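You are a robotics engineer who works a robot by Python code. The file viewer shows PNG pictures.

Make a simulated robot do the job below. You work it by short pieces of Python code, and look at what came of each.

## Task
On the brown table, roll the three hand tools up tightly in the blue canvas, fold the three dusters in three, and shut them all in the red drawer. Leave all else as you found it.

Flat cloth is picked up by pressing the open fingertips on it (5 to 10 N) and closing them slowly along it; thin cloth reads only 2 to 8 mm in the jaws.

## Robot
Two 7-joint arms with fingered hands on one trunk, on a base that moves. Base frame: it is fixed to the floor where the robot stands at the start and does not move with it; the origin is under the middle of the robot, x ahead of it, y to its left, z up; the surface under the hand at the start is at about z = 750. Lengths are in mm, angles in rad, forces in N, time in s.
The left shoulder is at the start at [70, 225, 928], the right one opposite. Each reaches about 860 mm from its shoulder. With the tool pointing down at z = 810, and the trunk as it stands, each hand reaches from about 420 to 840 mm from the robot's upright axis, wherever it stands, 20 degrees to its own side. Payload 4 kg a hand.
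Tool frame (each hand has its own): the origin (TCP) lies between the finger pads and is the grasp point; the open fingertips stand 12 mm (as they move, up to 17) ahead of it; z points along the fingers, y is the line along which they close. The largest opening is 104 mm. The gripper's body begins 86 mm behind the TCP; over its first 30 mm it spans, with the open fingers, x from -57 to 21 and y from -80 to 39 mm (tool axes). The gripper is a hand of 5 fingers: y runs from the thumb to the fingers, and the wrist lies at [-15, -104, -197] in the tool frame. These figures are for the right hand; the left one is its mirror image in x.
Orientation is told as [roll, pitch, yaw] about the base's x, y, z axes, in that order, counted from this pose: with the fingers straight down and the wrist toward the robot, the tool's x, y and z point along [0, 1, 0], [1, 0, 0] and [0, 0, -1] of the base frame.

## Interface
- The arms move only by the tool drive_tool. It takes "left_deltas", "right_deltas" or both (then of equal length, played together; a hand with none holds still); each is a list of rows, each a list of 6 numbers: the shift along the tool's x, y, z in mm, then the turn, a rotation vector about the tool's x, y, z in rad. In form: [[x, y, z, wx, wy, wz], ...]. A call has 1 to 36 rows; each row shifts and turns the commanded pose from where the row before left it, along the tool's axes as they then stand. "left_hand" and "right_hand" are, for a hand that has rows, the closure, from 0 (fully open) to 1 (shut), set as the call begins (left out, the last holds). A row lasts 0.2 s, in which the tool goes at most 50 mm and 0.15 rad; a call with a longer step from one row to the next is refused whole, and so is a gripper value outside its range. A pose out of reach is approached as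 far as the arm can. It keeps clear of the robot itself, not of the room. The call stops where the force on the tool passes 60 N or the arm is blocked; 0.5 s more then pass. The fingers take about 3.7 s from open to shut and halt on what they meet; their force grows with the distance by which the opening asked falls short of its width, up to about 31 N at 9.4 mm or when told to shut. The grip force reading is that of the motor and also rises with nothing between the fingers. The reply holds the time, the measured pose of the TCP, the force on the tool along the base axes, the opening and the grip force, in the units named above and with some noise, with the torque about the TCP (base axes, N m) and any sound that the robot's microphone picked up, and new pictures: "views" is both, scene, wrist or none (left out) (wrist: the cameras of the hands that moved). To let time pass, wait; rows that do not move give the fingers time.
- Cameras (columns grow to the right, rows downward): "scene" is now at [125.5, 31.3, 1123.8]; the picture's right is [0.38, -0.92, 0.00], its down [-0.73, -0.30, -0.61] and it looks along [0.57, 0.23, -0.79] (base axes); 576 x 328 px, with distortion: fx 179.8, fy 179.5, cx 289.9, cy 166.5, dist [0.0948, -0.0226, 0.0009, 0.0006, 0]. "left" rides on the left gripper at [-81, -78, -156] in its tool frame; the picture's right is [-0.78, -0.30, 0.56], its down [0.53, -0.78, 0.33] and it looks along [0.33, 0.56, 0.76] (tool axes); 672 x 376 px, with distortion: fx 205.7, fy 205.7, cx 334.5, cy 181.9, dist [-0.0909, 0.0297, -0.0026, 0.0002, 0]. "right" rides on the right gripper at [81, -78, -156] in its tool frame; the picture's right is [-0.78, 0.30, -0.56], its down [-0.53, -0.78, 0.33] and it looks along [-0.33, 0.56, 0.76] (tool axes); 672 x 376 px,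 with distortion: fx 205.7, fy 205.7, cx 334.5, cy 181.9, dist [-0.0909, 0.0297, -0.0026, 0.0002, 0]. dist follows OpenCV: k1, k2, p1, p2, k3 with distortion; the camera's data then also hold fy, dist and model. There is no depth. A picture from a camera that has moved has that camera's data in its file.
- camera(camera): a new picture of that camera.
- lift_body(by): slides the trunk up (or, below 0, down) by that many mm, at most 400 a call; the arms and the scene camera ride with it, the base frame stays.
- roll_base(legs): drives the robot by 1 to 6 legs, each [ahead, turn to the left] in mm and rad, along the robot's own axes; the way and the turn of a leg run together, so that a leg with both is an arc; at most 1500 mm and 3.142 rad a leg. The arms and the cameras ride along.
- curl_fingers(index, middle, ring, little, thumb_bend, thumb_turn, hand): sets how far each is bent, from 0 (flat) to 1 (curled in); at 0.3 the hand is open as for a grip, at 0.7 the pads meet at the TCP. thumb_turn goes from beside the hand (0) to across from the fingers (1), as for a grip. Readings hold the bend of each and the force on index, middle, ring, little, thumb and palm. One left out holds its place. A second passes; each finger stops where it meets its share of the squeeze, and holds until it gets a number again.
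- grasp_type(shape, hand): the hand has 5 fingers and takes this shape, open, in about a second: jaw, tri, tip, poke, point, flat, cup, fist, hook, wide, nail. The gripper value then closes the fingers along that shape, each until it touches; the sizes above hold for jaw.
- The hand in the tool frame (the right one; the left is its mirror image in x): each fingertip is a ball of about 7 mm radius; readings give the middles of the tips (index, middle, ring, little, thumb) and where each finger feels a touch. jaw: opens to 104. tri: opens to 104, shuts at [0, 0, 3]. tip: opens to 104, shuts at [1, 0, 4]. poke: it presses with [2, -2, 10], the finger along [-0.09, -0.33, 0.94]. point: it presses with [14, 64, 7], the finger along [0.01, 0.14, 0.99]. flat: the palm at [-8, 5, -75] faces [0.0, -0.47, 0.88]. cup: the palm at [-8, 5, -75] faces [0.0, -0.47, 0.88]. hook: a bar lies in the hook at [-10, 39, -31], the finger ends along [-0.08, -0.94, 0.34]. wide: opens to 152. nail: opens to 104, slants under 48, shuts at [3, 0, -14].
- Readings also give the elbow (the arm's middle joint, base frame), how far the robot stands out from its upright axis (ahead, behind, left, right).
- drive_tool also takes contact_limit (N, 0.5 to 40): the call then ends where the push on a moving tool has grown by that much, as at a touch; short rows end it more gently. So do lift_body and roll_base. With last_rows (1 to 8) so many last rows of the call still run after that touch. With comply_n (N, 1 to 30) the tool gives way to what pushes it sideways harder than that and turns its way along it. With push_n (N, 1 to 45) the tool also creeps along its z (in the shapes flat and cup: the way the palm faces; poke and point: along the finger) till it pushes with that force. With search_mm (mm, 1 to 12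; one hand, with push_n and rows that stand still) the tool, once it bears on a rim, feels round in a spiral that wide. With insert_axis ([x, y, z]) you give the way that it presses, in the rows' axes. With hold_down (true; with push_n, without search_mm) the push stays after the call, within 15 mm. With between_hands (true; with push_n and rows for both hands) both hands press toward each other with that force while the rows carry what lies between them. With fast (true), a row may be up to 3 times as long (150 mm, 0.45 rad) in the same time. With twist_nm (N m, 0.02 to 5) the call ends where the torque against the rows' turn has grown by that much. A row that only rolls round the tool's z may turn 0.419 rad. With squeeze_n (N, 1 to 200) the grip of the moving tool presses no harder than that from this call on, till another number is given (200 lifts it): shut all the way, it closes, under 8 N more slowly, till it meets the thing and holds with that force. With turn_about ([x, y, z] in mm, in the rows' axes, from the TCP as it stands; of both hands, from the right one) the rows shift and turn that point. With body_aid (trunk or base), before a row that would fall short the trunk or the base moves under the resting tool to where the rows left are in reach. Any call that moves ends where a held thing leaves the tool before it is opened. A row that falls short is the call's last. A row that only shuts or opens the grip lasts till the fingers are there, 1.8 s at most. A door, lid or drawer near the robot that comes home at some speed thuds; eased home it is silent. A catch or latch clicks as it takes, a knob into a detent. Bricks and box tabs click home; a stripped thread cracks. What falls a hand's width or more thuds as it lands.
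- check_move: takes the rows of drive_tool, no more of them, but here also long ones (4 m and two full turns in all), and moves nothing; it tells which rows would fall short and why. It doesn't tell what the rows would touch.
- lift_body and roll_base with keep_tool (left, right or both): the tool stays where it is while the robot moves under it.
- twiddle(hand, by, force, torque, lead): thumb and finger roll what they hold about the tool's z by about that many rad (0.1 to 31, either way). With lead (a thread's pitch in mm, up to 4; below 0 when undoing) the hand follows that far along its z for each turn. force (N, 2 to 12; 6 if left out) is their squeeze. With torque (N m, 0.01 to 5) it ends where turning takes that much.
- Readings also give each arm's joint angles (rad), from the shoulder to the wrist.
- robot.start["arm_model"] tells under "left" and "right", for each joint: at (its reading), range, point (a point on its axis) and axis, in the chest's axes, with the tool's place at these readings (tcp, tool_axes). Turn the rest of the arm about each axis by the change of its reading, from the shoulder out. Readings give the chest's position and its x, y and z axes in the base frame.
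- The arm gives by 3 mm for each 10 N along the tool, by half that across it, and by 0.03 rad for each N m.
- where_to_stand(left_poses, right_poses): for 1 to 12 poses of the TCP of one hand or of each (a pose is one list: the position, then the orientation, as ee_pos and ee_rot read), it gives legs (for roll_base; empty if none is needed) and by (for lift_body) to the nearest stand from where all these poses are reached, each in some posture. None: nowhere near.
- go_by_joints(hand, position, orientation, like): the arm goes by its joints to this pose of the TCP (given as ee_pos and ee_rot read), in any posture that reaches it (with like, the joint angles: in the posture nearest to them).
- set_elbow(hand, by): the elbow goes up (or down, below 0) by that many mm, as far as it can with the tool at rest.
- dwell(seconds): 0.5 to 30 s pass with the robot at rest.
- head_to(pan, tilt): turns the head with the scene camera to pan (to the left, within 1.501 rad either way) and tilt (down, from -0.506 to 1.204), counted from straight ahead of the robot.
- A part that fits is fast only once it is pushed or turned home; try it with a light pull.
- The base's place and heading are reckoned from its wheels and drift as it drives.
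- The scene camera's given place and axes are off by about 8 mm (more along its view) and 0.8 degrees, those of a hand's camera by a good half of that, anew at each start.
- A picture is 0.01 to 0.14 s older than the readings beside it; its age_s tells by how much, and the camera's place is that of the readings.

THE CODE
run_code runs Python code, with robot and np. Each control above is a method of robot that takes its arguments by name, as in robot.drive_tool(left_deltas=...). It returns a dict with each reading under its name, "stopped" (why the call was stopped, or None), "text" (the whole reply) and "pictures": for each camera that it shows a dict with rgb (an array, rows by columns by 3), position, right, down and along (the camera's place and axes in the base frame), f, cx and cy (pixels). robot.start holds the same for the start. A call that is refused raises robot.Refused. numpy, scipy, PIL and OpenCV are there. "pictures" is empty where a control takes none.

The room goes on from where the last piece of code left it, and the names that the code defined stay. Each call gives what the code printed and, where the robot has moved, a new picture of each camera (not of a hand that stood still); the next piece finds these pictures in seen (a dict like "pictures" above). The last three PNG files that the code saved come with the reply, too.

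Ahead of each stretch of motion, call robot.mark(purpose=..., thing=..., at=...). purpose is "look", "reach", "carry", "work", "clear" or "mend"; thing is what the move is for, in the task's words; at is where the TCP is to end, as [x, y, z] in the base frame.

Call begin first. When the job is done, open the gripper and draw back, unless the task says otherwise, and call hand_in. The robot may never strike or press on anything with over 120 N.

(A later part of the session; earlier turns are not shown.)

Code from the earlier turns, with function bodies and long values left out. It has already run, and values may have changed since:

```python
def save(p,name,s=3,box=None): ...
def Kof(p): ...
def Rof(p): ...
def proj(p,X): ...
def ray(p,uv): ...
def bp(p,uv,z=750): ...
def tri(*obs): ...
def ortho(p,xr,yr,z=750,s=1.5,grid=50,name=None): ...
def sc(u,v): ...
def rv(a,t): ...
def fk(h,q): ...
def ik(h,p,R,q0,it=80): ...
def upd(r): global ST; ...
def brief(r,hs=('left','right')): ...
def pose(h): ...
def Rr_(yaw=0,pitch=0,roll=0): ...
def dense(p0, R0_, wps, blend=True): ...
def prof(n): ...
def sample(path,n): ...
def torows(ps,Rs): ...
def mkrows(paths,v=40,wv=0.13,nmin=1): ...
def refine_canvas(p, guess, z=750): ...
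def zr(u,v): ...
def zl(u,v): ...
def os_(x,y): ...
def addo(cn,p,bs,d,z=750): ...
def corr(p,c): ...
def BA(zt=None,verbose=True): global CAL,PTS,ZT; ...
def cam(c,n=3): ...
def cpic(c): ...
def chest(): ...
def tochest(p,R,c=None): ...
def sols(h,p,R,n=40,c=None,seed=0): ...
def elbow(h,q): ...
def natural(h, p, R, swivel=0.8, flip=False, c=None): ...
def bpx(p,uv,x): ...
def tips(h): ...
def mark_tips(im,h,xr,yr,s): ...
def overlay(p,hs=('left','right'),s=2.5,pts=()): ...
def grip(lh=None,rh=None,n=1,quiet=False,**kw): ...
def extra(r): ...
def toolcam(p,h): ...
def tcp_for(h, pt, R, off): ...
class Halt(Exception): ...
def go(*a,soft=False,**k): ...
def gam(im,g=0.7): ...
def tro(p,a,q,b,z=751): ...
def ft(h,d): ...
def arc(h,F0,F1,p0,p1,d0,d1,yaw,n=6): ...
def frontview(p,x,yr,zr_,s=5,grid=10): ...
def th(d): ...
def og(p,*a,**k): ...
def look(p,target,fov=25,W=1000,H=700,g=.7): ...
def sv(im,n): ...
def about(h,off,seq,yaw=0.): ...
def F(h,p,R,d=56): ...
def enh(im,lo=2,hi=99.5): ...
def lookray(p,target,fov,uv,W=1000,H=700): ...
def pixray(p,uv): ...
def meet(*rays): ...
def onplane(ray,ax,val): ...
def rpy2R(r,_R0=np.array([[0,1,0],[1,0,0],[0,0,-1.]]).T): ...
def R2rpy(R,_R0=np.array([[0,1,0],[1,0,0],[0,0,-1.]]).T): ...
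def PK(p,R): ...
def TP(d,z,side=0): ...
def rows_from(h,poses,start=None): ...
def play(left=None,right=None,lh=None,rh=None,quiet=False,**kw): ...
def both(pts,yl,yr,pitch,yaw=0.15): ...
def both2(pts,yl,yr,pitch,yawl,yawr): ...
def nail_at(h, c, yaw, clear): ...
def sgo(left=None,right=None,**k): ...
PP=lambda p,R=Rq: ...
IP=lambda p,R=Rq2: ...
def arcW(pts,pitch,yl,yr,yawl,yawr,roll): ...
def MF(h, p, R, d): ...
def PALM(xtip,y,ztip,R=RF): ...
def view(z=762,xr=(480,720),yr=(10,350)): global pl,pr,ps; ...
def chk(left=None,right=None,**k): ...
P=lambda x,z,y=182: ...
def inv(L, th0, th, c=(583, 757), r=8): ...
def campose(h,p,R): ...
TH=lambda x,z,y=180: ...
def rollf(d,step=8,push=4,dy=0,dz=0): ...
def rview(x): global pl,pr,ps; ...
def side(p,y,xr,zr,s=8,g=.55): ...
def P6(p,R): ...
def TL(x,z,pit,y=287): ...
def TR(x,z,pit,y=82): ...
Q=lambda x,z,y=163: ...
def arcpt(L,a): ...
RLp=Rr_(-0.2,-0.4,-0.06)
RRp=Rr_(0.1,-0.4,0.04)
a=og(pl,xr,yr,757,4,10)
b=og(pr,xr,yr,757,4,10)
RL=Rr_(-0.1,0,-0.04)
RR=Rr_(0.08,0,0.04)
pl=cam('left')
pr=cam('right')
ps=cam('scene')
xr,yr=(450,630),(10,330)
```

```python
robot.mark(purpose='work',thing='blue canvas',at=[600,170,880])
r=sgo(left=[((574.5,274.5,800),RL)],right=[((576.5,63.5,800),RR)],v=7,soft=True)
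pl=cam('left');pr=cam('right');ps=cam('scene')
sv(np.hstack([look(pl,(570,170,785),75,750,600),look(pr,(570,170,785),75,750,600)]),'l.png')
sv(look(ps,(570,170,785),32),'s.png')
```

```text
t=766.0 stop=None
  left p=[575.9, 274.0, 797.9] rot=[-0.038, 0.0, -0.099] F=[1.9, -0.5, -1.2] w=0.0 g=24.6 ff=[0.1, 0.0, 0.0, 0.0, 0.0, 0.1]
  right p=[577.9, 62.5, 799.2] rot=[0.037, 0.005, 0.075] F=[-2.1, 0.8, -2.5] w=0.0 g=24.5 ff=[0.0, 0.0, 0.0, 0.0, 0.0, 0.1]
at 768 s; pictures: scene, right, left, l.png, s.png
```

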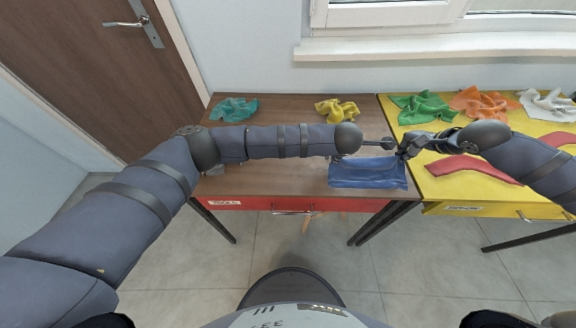

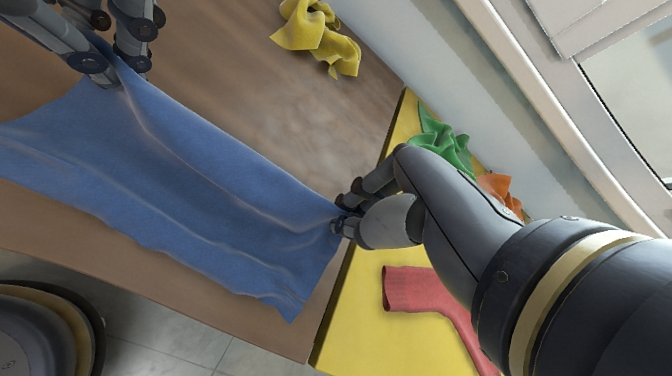

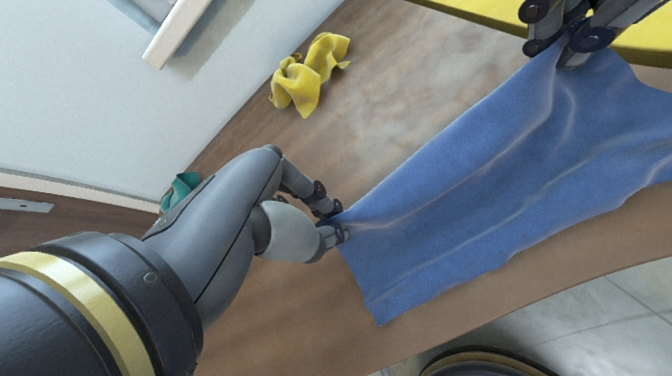

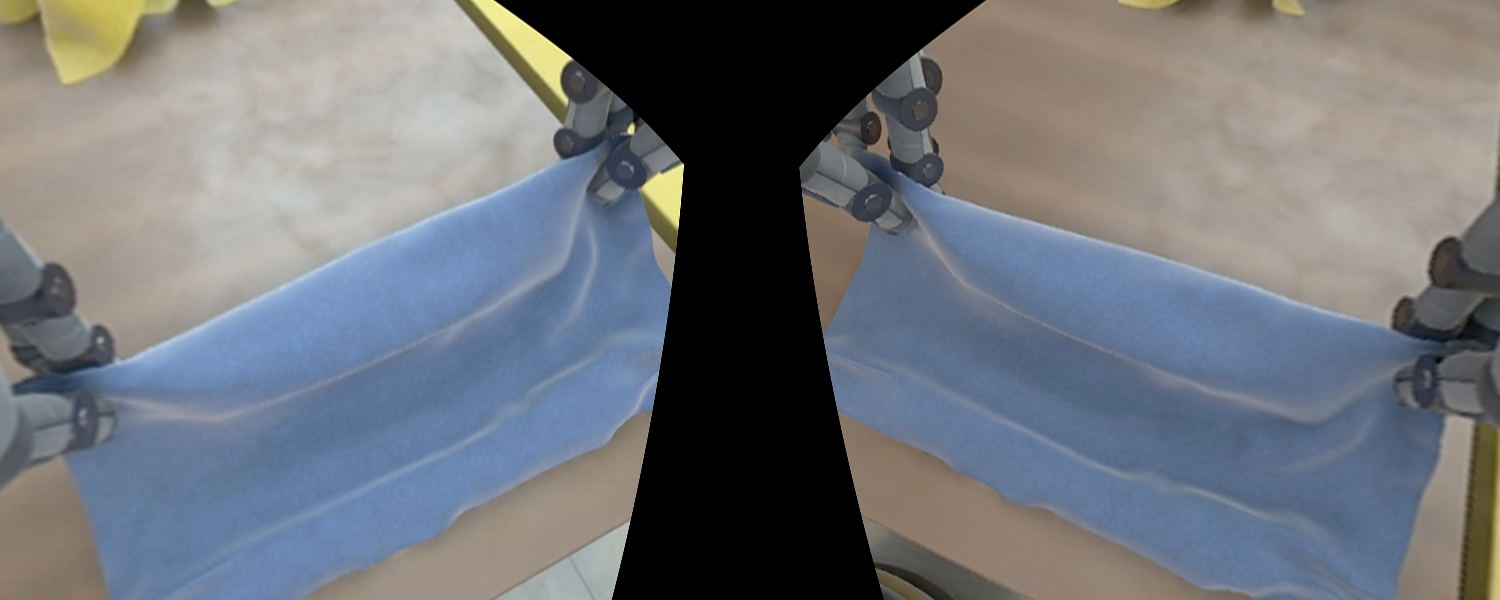

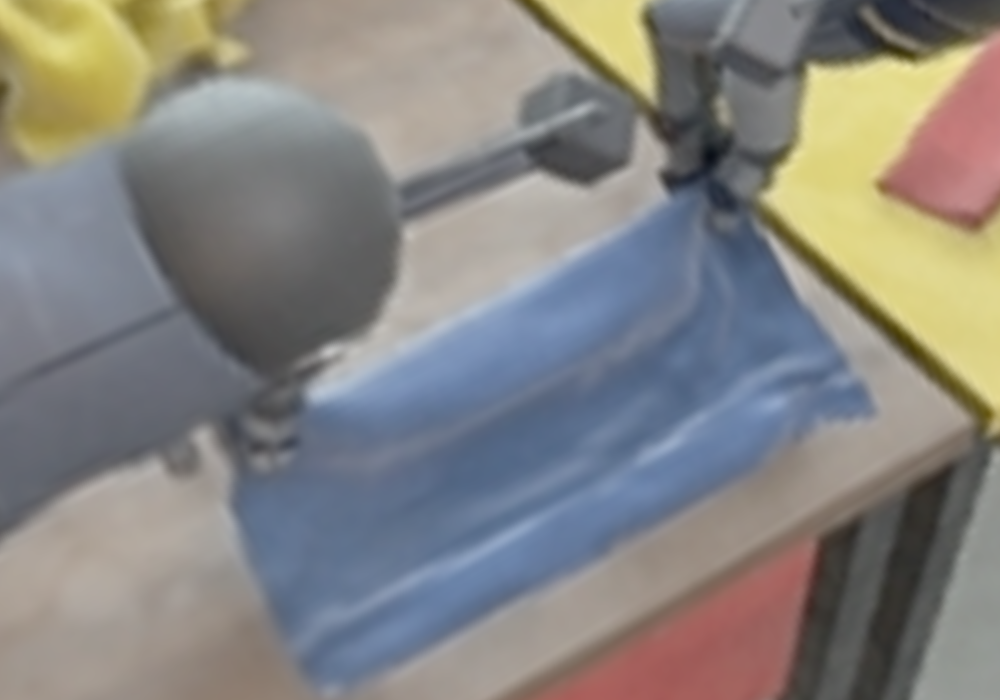

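```python
RL=Rr_(-0.12,0.15,-0.04);RR=Rr_(0.08,0.15,0.04)
r=sgo(left=[((595,274.5,850),Rr_(-0.11,0.07,-0.04)),((660,274.5,893),RL)],right=[((597,63.5,850),Rr_(0.08,0.07,0.04)),((662,63.5,893),RR)],v=14,soft=True)
pl=cam('left');pr=cam('right');ps=cam('scene')
sv(np.hstack([look(pl,(650,170,860),80,750,600),look(pr,(650,170,860),80,750,600)]),'l.png')
sv(look(ps,(640,170,830),36),'s.png')
```

```text
t=770.7 stop=None
  left p=[659.7, 274.9, 892.9] rot=[-0.04, 0.152, -0.122] F=[1.4, -2.7, -1.1] w=0.0 g=25.1 ff=[0.0, 0.1, 0.1, 0.0, 0.0, 0.0]
  right p=[661.2, 64.2, 892.5] rot=[0.04, 0.148, 0.079] F=[0.1, 2.3, -1.3] w=0.0 g=25.0 ff=[0.0, 0.0, 0.0, 0.0, 0.1, 0.1]
at 771 s; pictures: scene, right, left, l.png, s.png
```

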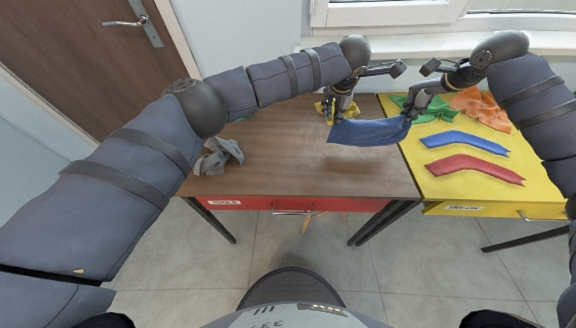

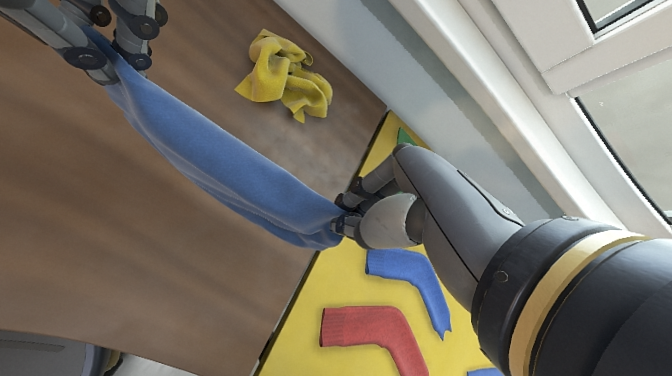

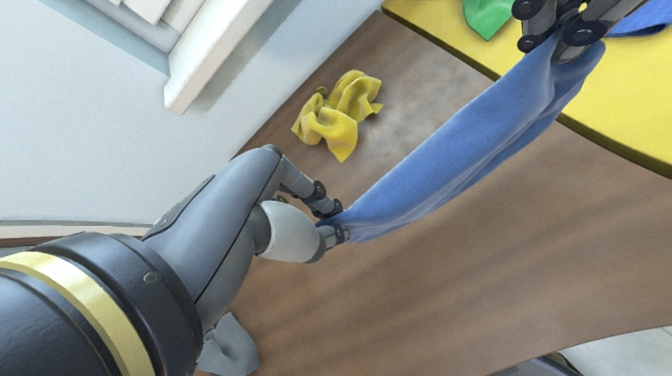

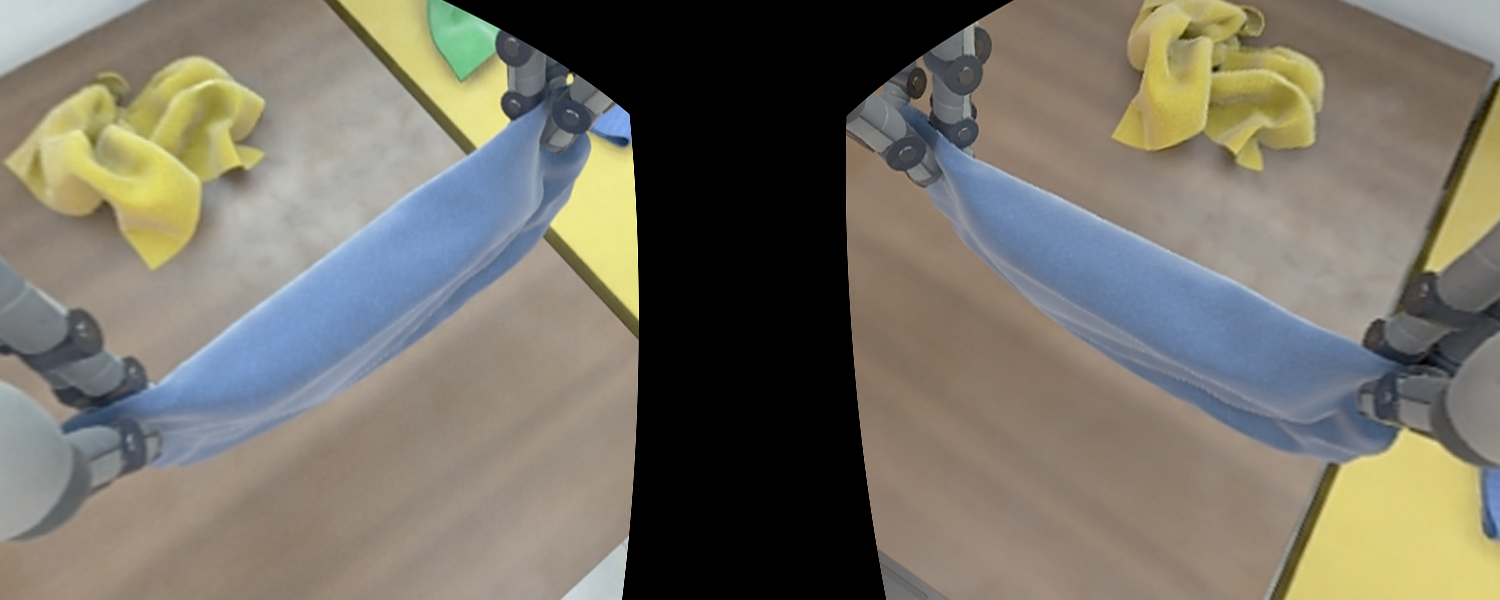

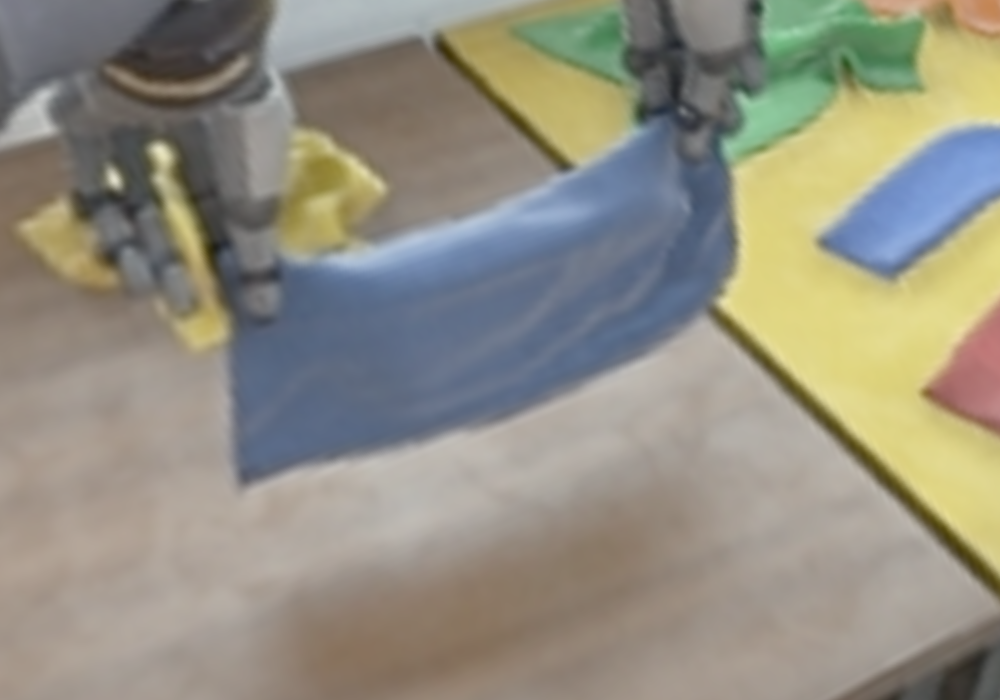

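```python
robot.mark(purpose='work',thing='blue canvas',at=[520,170,765])
pts=[(660,855),(640,828),(605,803),(565,788),(530,783),(522,776)]
A=arcW(pts,[0.15,0.15,0.12,0.1,0.08,0.05],274.5,63.5,-0.12,0.08,0.04)
r=sgo(**A,v=14,soft=True)
pl=cam('left');pr=cam('right');ps=cam('scene')
xr,yr=(460,660),(10,330)
sv(np.hstack([og(pl,xr,yr,755,2.3,20),og(pr,xr,yr,755,2.3,20)]),'a.png')
sv(np.hstack([look(pl,(545,170,765),75,750,600),look(pr,(545,170,765),75,750,600)]),'l.png')
sv(look(ps,(545,170,770),32),'s.png')
```

```text
t=775.3 stop=None
  left p=[521.5, 274.8, 776.2] rot=[-0.038, 0.051, -0.117] F=[1.6, -1.3, -1.3] w=0.0 g=25.2 ff=[0.1, 0.0, 0.0, 0.0, 0.1, 0.0]
  right p=[521.7, 62.7, 776.5] rot=[0.035, 0.049, 0.082] F=[-1.5, -1.1, 0.6] w=0.0 g=24.9 ff=[0.0, 0.0, 0.0, 0.1, 0.0, 0.0]
at 775 s; pictures: scene, right, left, a.png, l.png, s.png
```

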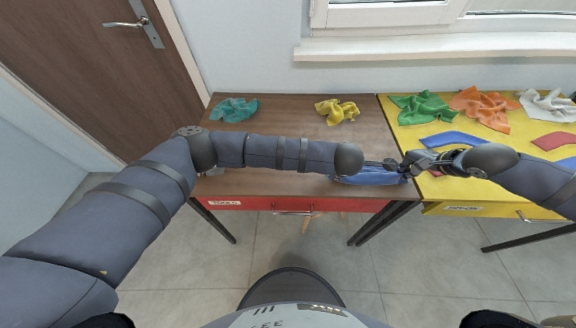

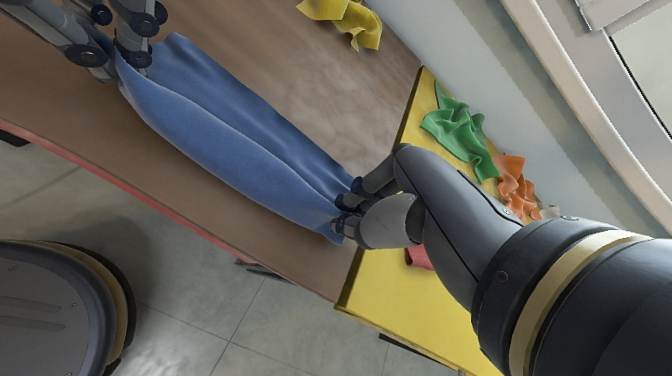

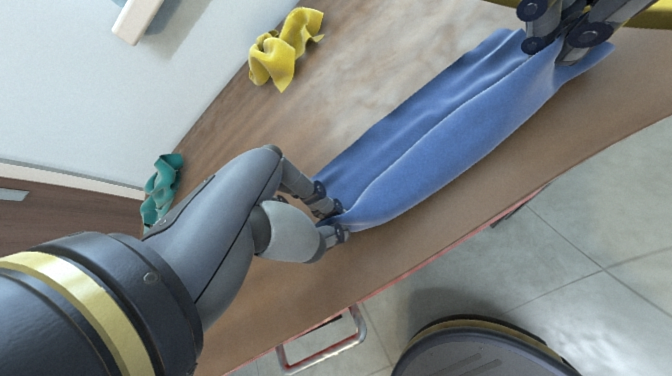

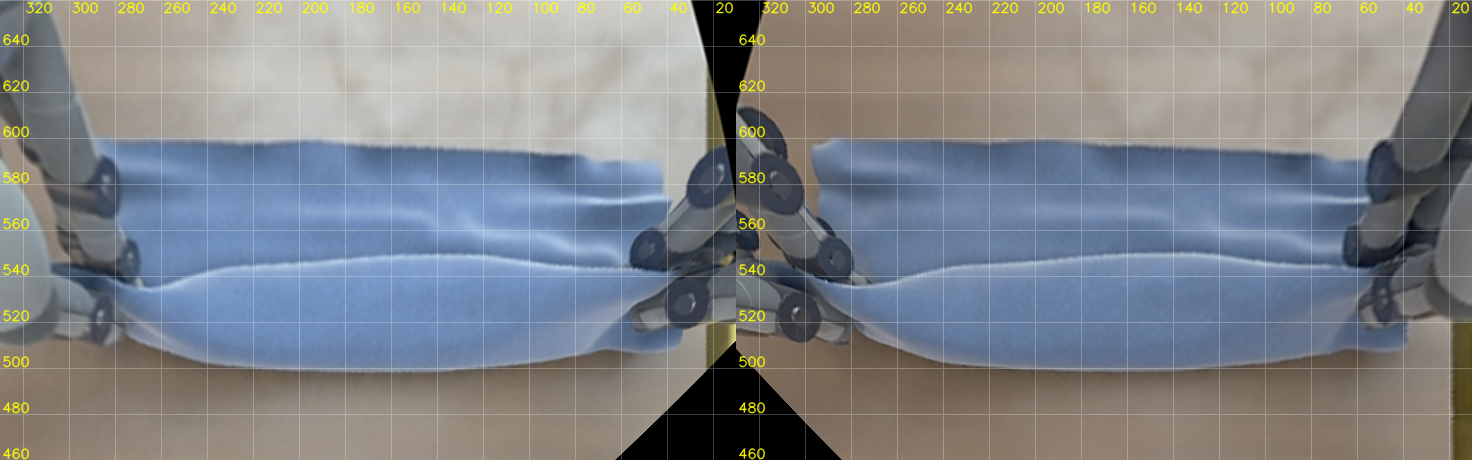

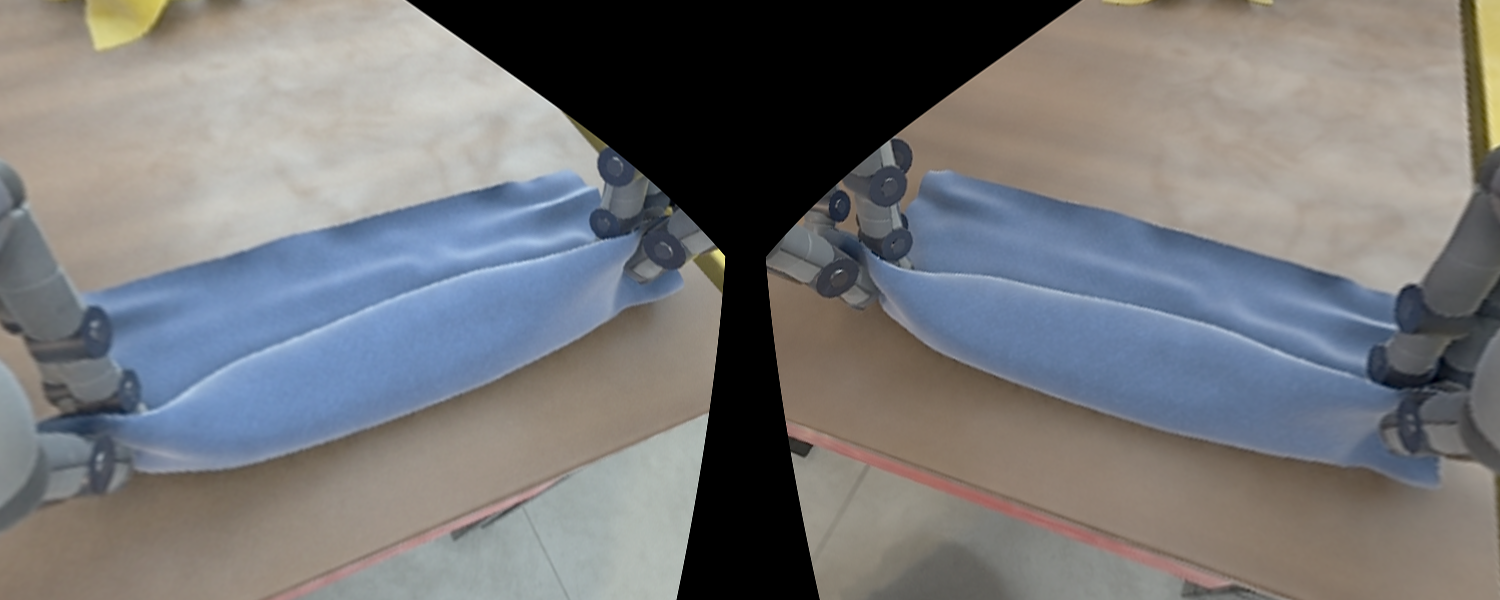

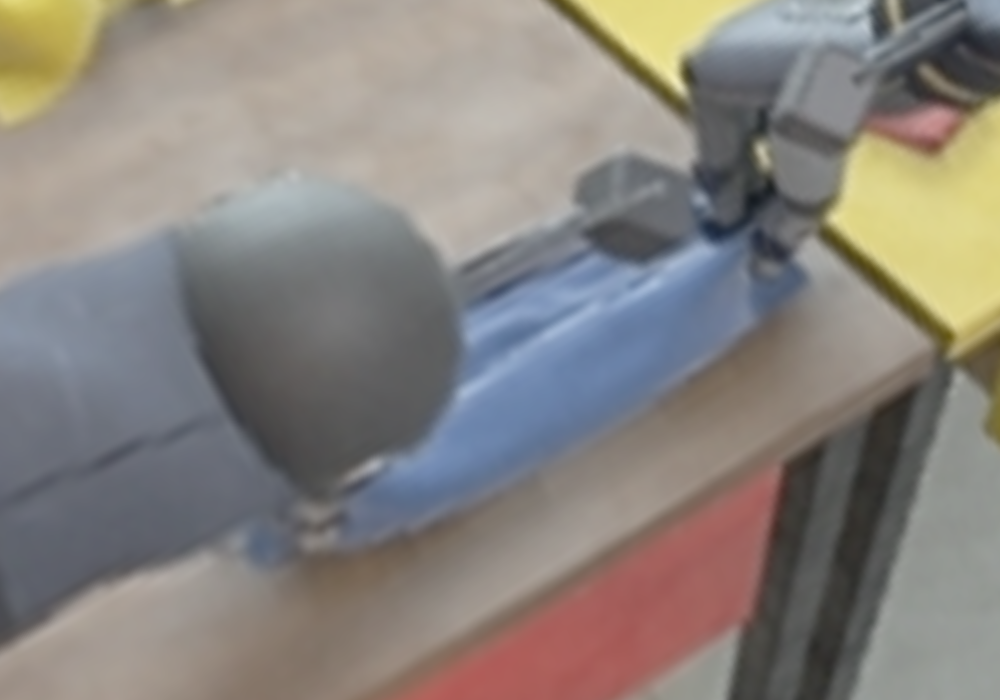

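```python
RL=Rr_(-0.12,0.0,-0.04);RR=Rr_(0.08,0.0,0.04)
r=sgo(left=[((521,275,766),RL)],right=[((521,63,766),RR)],v=5,soft=True)
r=grip(lh=0.76,rh=0.76,n=2,squeeze_n=200)
robot.mark(purpose='reach',thing='blue canvas',at=[588,170,795])
r=sgo(left=[((521,280,790),RL),((545,282,803),RL),((588,281,797),RL)],right=[((521,58,790),RR),((545,58,803),RR),((585,62,797),RR)],v=14,soft=True)
pl=cam('left');pr=cam('right');ps=cam('scene')
xr,yr=(470,630),(10,330)
a=og(pl,xr,yr,757,4,10);b=og(pr,xr,yr,757,4,10)
for im in(a,b): mark_tips(im,'left',xr,yr,4);mark_tips(im,'right',xr,yr,4)
sv(a,'a.png');sv(b,'b.png');print(tips('left').round(1));print(tips('right').round(1));print(pl['position'],pr['position'])
sv(look(ps,(545,170,760),32),'s.png')
```

```text
t=776.4 stop=None
  left p=[520.7, 275.5, 766.8] rot=[-0.04, 0.002, -0.124] F=[1.7, -1.8, 0.2] w=0.0 g=25.1 ff=[0.1, 0.0, 0.0, 0.0, 0.0, 0.0]
  right p=[521.3, 63.6, 766.8] rot=[0.042, 0.005, 0.08] F=[0.5, 0.3, 0.8] w=0.0 g=24.8 ff=[0.1, 0.0, 0.0, 0.0, 0.0, 0.0]
t=777.8 stop=None
  left p=[521.1, 275.6, 766.0] rot=[-0.04, 0.002, -0.124] F=[1.6, -1.3, -1.0] w=24.2 g=0.1 ff=[0.0, 0.0, 0.0, 0.0, 0.0, 0.1]
  right p=[521.4, 63.3, 766.0] rot=[0.044, 0.003, 0.08] F=[0.6, -0.9, 0.1] w=25.4 g=0.1 ff=[0.0, 0.1, 0.1, 0.0, 0.1, 0.1]
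   >> left_mean force: [1.67, -1.48, -0.54]
   >> right_mean force: [0.49, -0.46, 0.27]
t=780.3 stop=None
  left p=[587.8, 280.2, 797.3] rot=[-0.04, 0.004, -0.124] F=[0.4, -0.7, -0.8] w=24.2 g=0.1 ff=[0.0, 0.1, 0.0, 0.0, 0.0, 0.0]
  right p=[585.2, 61.6, 796.7] rot=[0.044, 0.005, 0.08] F=[-0.8, -0.7, -0.7] w=25.4 g=0.0 ff=[0.0, 0.0, 0.1, 0.1, 0.0, 0.0]
[[606.2 272.  792.5]
 [608.7 288.6 792.4]
 [611.4 305.4 795.9]
 [614.7 319.8 808. ]
 [567.9 282.7 794.5]]
[[604.4  68.9 793.2]
 [604.7  52.  793.2]
 [607.2  36.6 794.6]
 [611.5  20.1 806.9]
 [564.9  60.4 794.6]]
[505.00214519 214.8522637  956.45631083] [498.03663693 133.9962334  960.15227534]
at 780 s; pictures: scene, right, left, a.png, b.png, s.png
```

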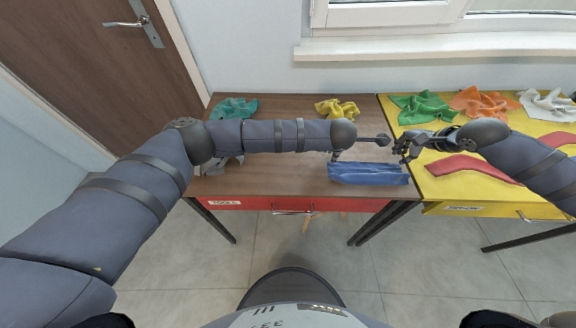

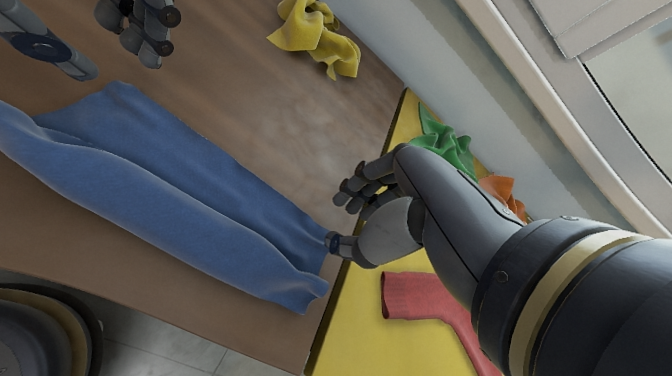

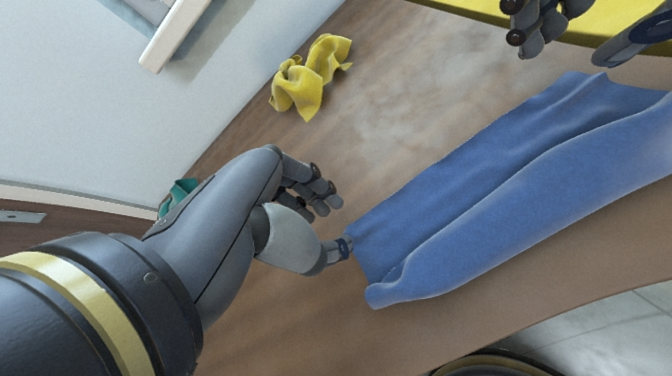

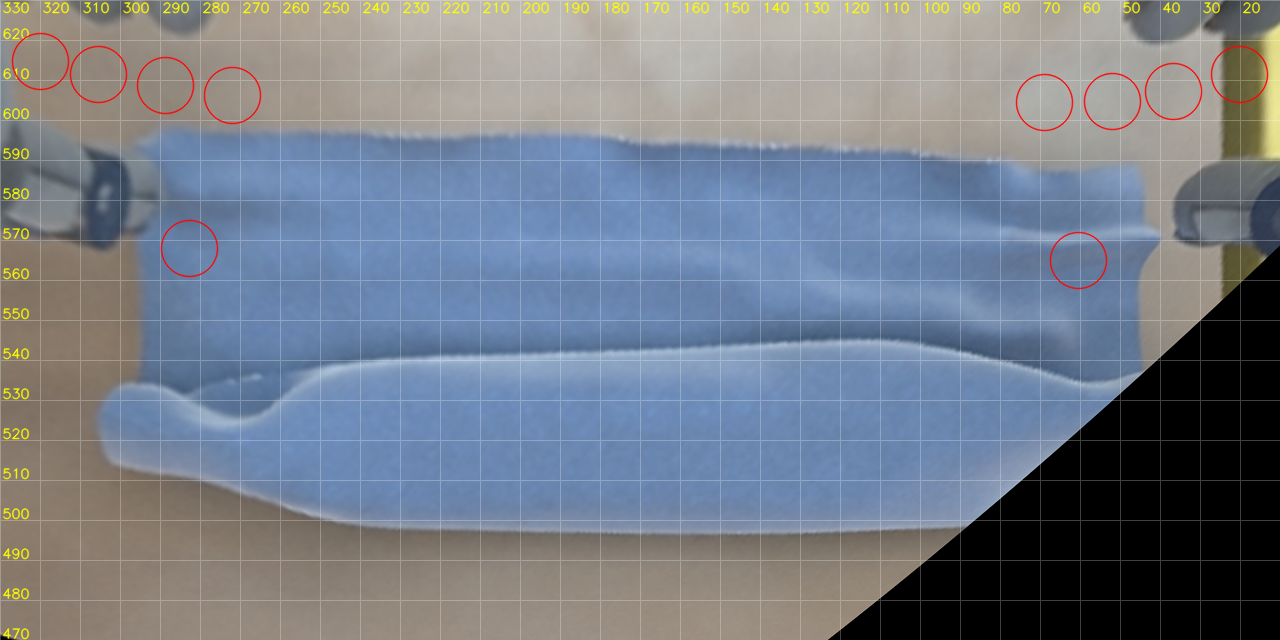

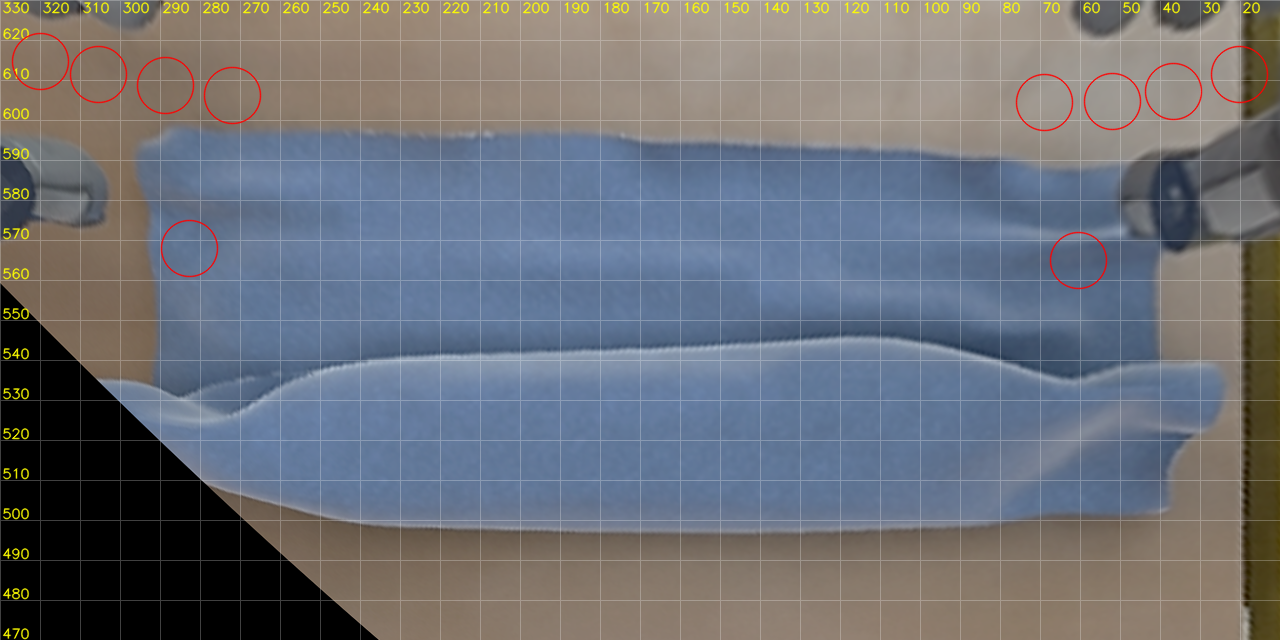

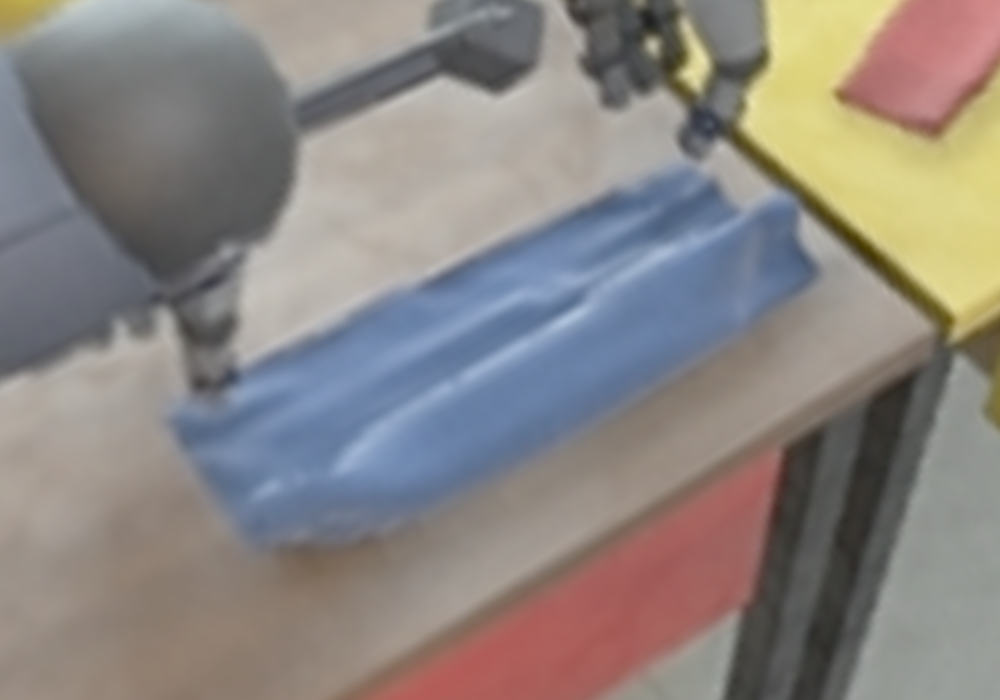

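```python
r=sgo(left=[((589,277,778),RL),((589,277,762.2),RL)],right=[((582,62,778),RR),((582,62,762.2),RR)],v=8,soft=True)
n=5
r=play(left=[((589-k*2.4,277+k*0.3,762.2),RL) for k in range(1,n+1)]+[((577,278.5,762.2),RL)]*3,right=[((582-k*2.4,62-k*0.2,762.2),RR) for k in range(1,n+1)]+[((570,61,762.2),RR)]*3,lh=1.0,rh=1.0,squeeze_n=16)
print(tips('left').round(1)[[0,1,4]]);print(tips('right').round(1)[[0,1,4]])
robot.mark(purpose='work',thing='blue canvas',at=[520,170,790])
r=sgo(left=[((575,278,774),RL),((566,278,786),Rr_(-0.12,-0.1,-0.04))],right=[((568,62,774),RR),((560,62,784),Rr_(0.08,-0.1,0.04))],v=7,soft=True)
pl=cam('left');pr=cam('right');ps=cam('scene')
sv(np.hstack([look(pl,(545,170,770),75,750,600),look(pr,(545,170,770),75,750,600)]),'l.png')
sv(look(ps,(545,170,770),32),'s.png')
```

```text
t=781.8 stop=None
  left p=[588.9, 277.1, 762.7] rot=[-0.04, -0.005, -0.117] F=[1.9, 0.5, 1.2] w=24.2 g=0.1 ff=[0.0, 0.1, 0.0, 0.0, 0.0, 0.1]
  right p=[581.9, 61.8, 762.1] rot=[0.035, -0.003, 0.082] F=[0.1, 0.5, -1.0] w=25.4 g=0.0 ff=[0.0, 0.1, 0.0, 0.0, 0.0, 0.0]
t=784.1 stop=None
  left p=[577.2, 278.1, 763.1] rot=[-0.042, 0.002, -0.115] F=[-0.4, -1.5, 3.0] w=0.0 g=16.8 ff=[0.0, 0.1, 0.0, 0.0, 0.0, 0.0]
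  right p=[569.6, 61.1, 762.9] rot=[0.042, -0.003, 0.073] F=[1.3, -0.2, 2.3] w=0.0 g=15.9 ff=[0.0, 0.1, 0.0, 0.0, 0.0, 0.1]
   >> left_mean force: [0.02, -1.36, 3.28]
   >> right_mean force: [1.18, 0.16, 1.95]
[[579.3 270.4 759.5]
 [581.8 288.8 757.4]
 [573.8 279.  760.6]]
[[568.5  64.5 760.2]
 [571.9  51.2 757.9]
 [564.1  57.6 759.7]]
t=786.3 stop=None
  left p=[565.7, 278.1, 785.2] rot=[-0.04, -0.101, -0.122] F=[0.8, -0.4, -0.4] w=0.0 g=16.2 ff=[0.0, 0.0, 0.0, 0.0, 0.1, 0.1]
  right p=[559.8, 62.2, 783.4] rot=[0.037, -0.098, 0.082] F=[0.7, -0.3, -0.6] w=0.0 g=16.1 ff=[0.0, 0.1, 0.1, 0.0, 0.1, 0.0]
at 786 s; pictures: scene, right, left, l.png, s.png
```

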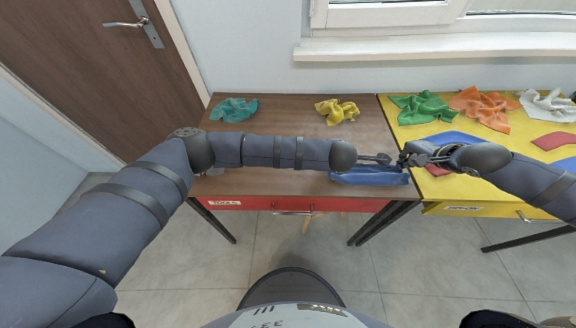

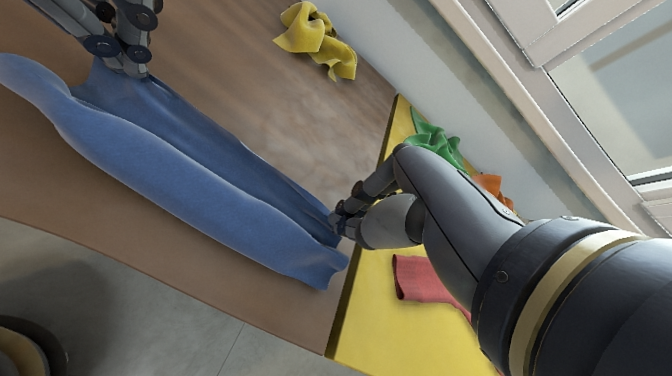

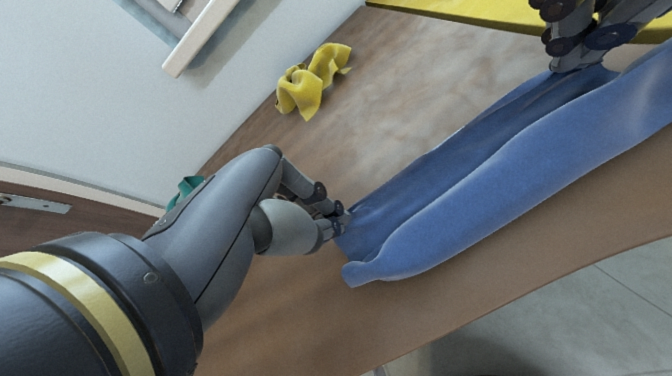

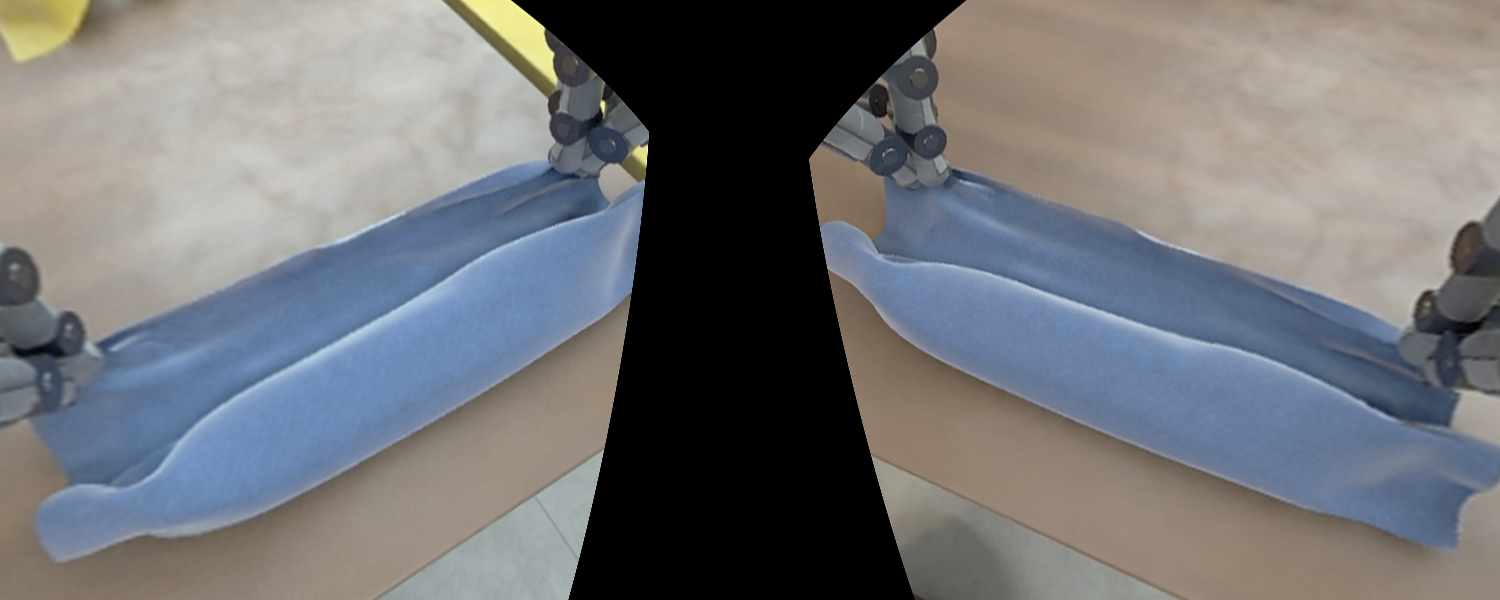

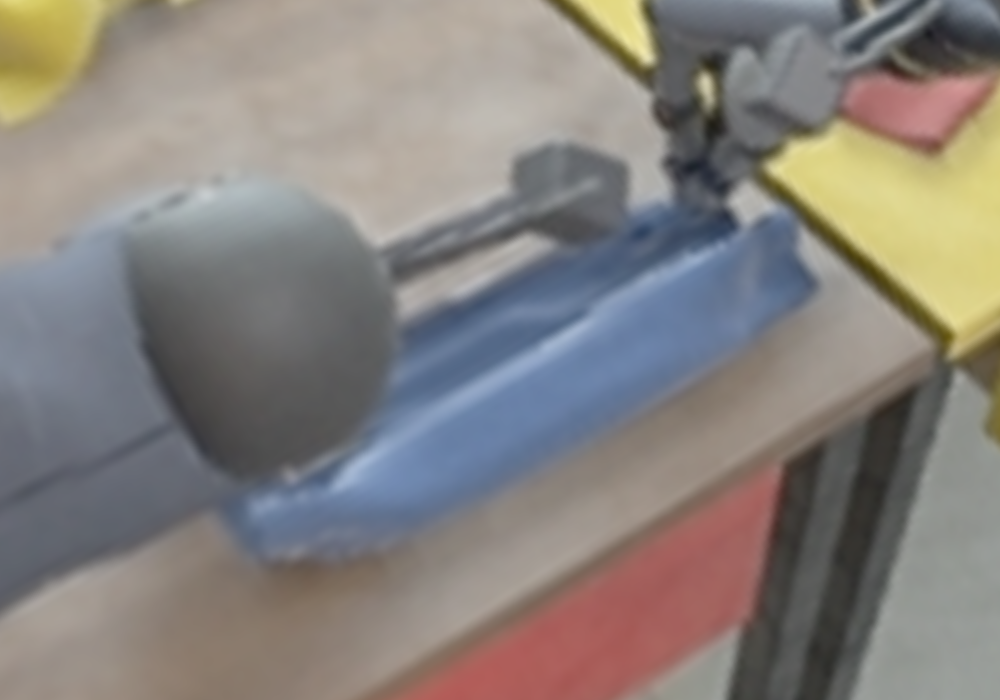

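```python
print(pose('left'), pose('right'))
view(770,(440,660),(0,340))
sv(pl['rgb'],'l.png'); sv(pr['rgb'],'r.png')
```

```text
(array([565.7, 278.1, 785.2]), array([[ 0.12560233,  0.98750894,  0.09513228],
       [ 0.99128259, -0.12107739, -0.05195286],
       [-0.03978554,  0.10082837, -0.99410802]])) (array([559.8,  62.2, 783.4]), array([[-0.08545929,  0.99185785,  0.09441779],
       [ 0.99566131,  0.08151513,  0.04487593],
       [ 0.03681407,  0.09784321, -0.9945207 ]]))
at 786 s; pictures: o.png, l.png, r.png
```

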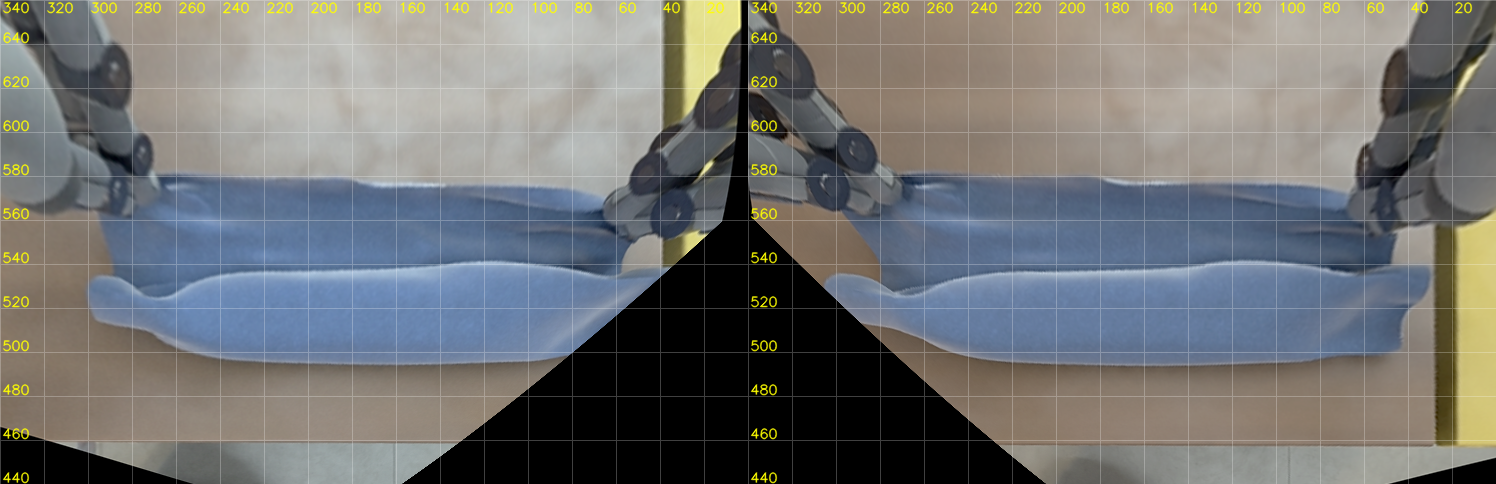

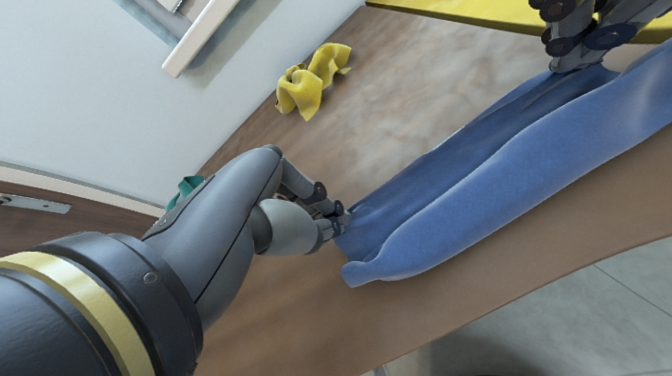

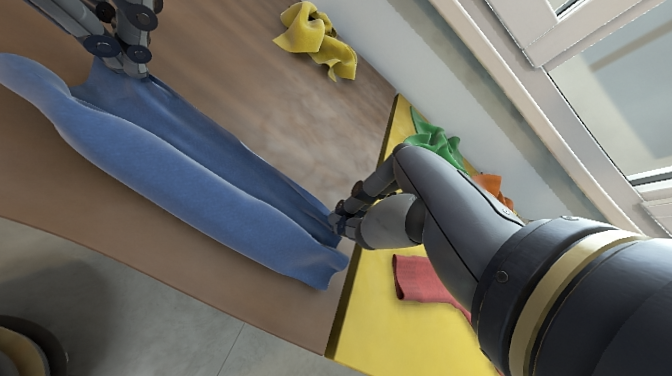

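```python
a=look(pl,(545,130,770),fov=60,W=1100,H=600); b=look(pr,(545,210,770),fov=60,W=1100,H=600)
sv(np.vstack([a,b]),'a.png')
sv(look(ps,(540,170,770),fov=45,W=1100,H=600),'b.png')
print(pl['position'],pr['position'],ps['position'])
```

```text
[467.01125966 214.55564264 935.88437081] [456.31517219 134.28581673 937.35104557] [ 192.44651172  420.71392351 1285.64474178]
at 786 s; pictures: a.png, b.png
```

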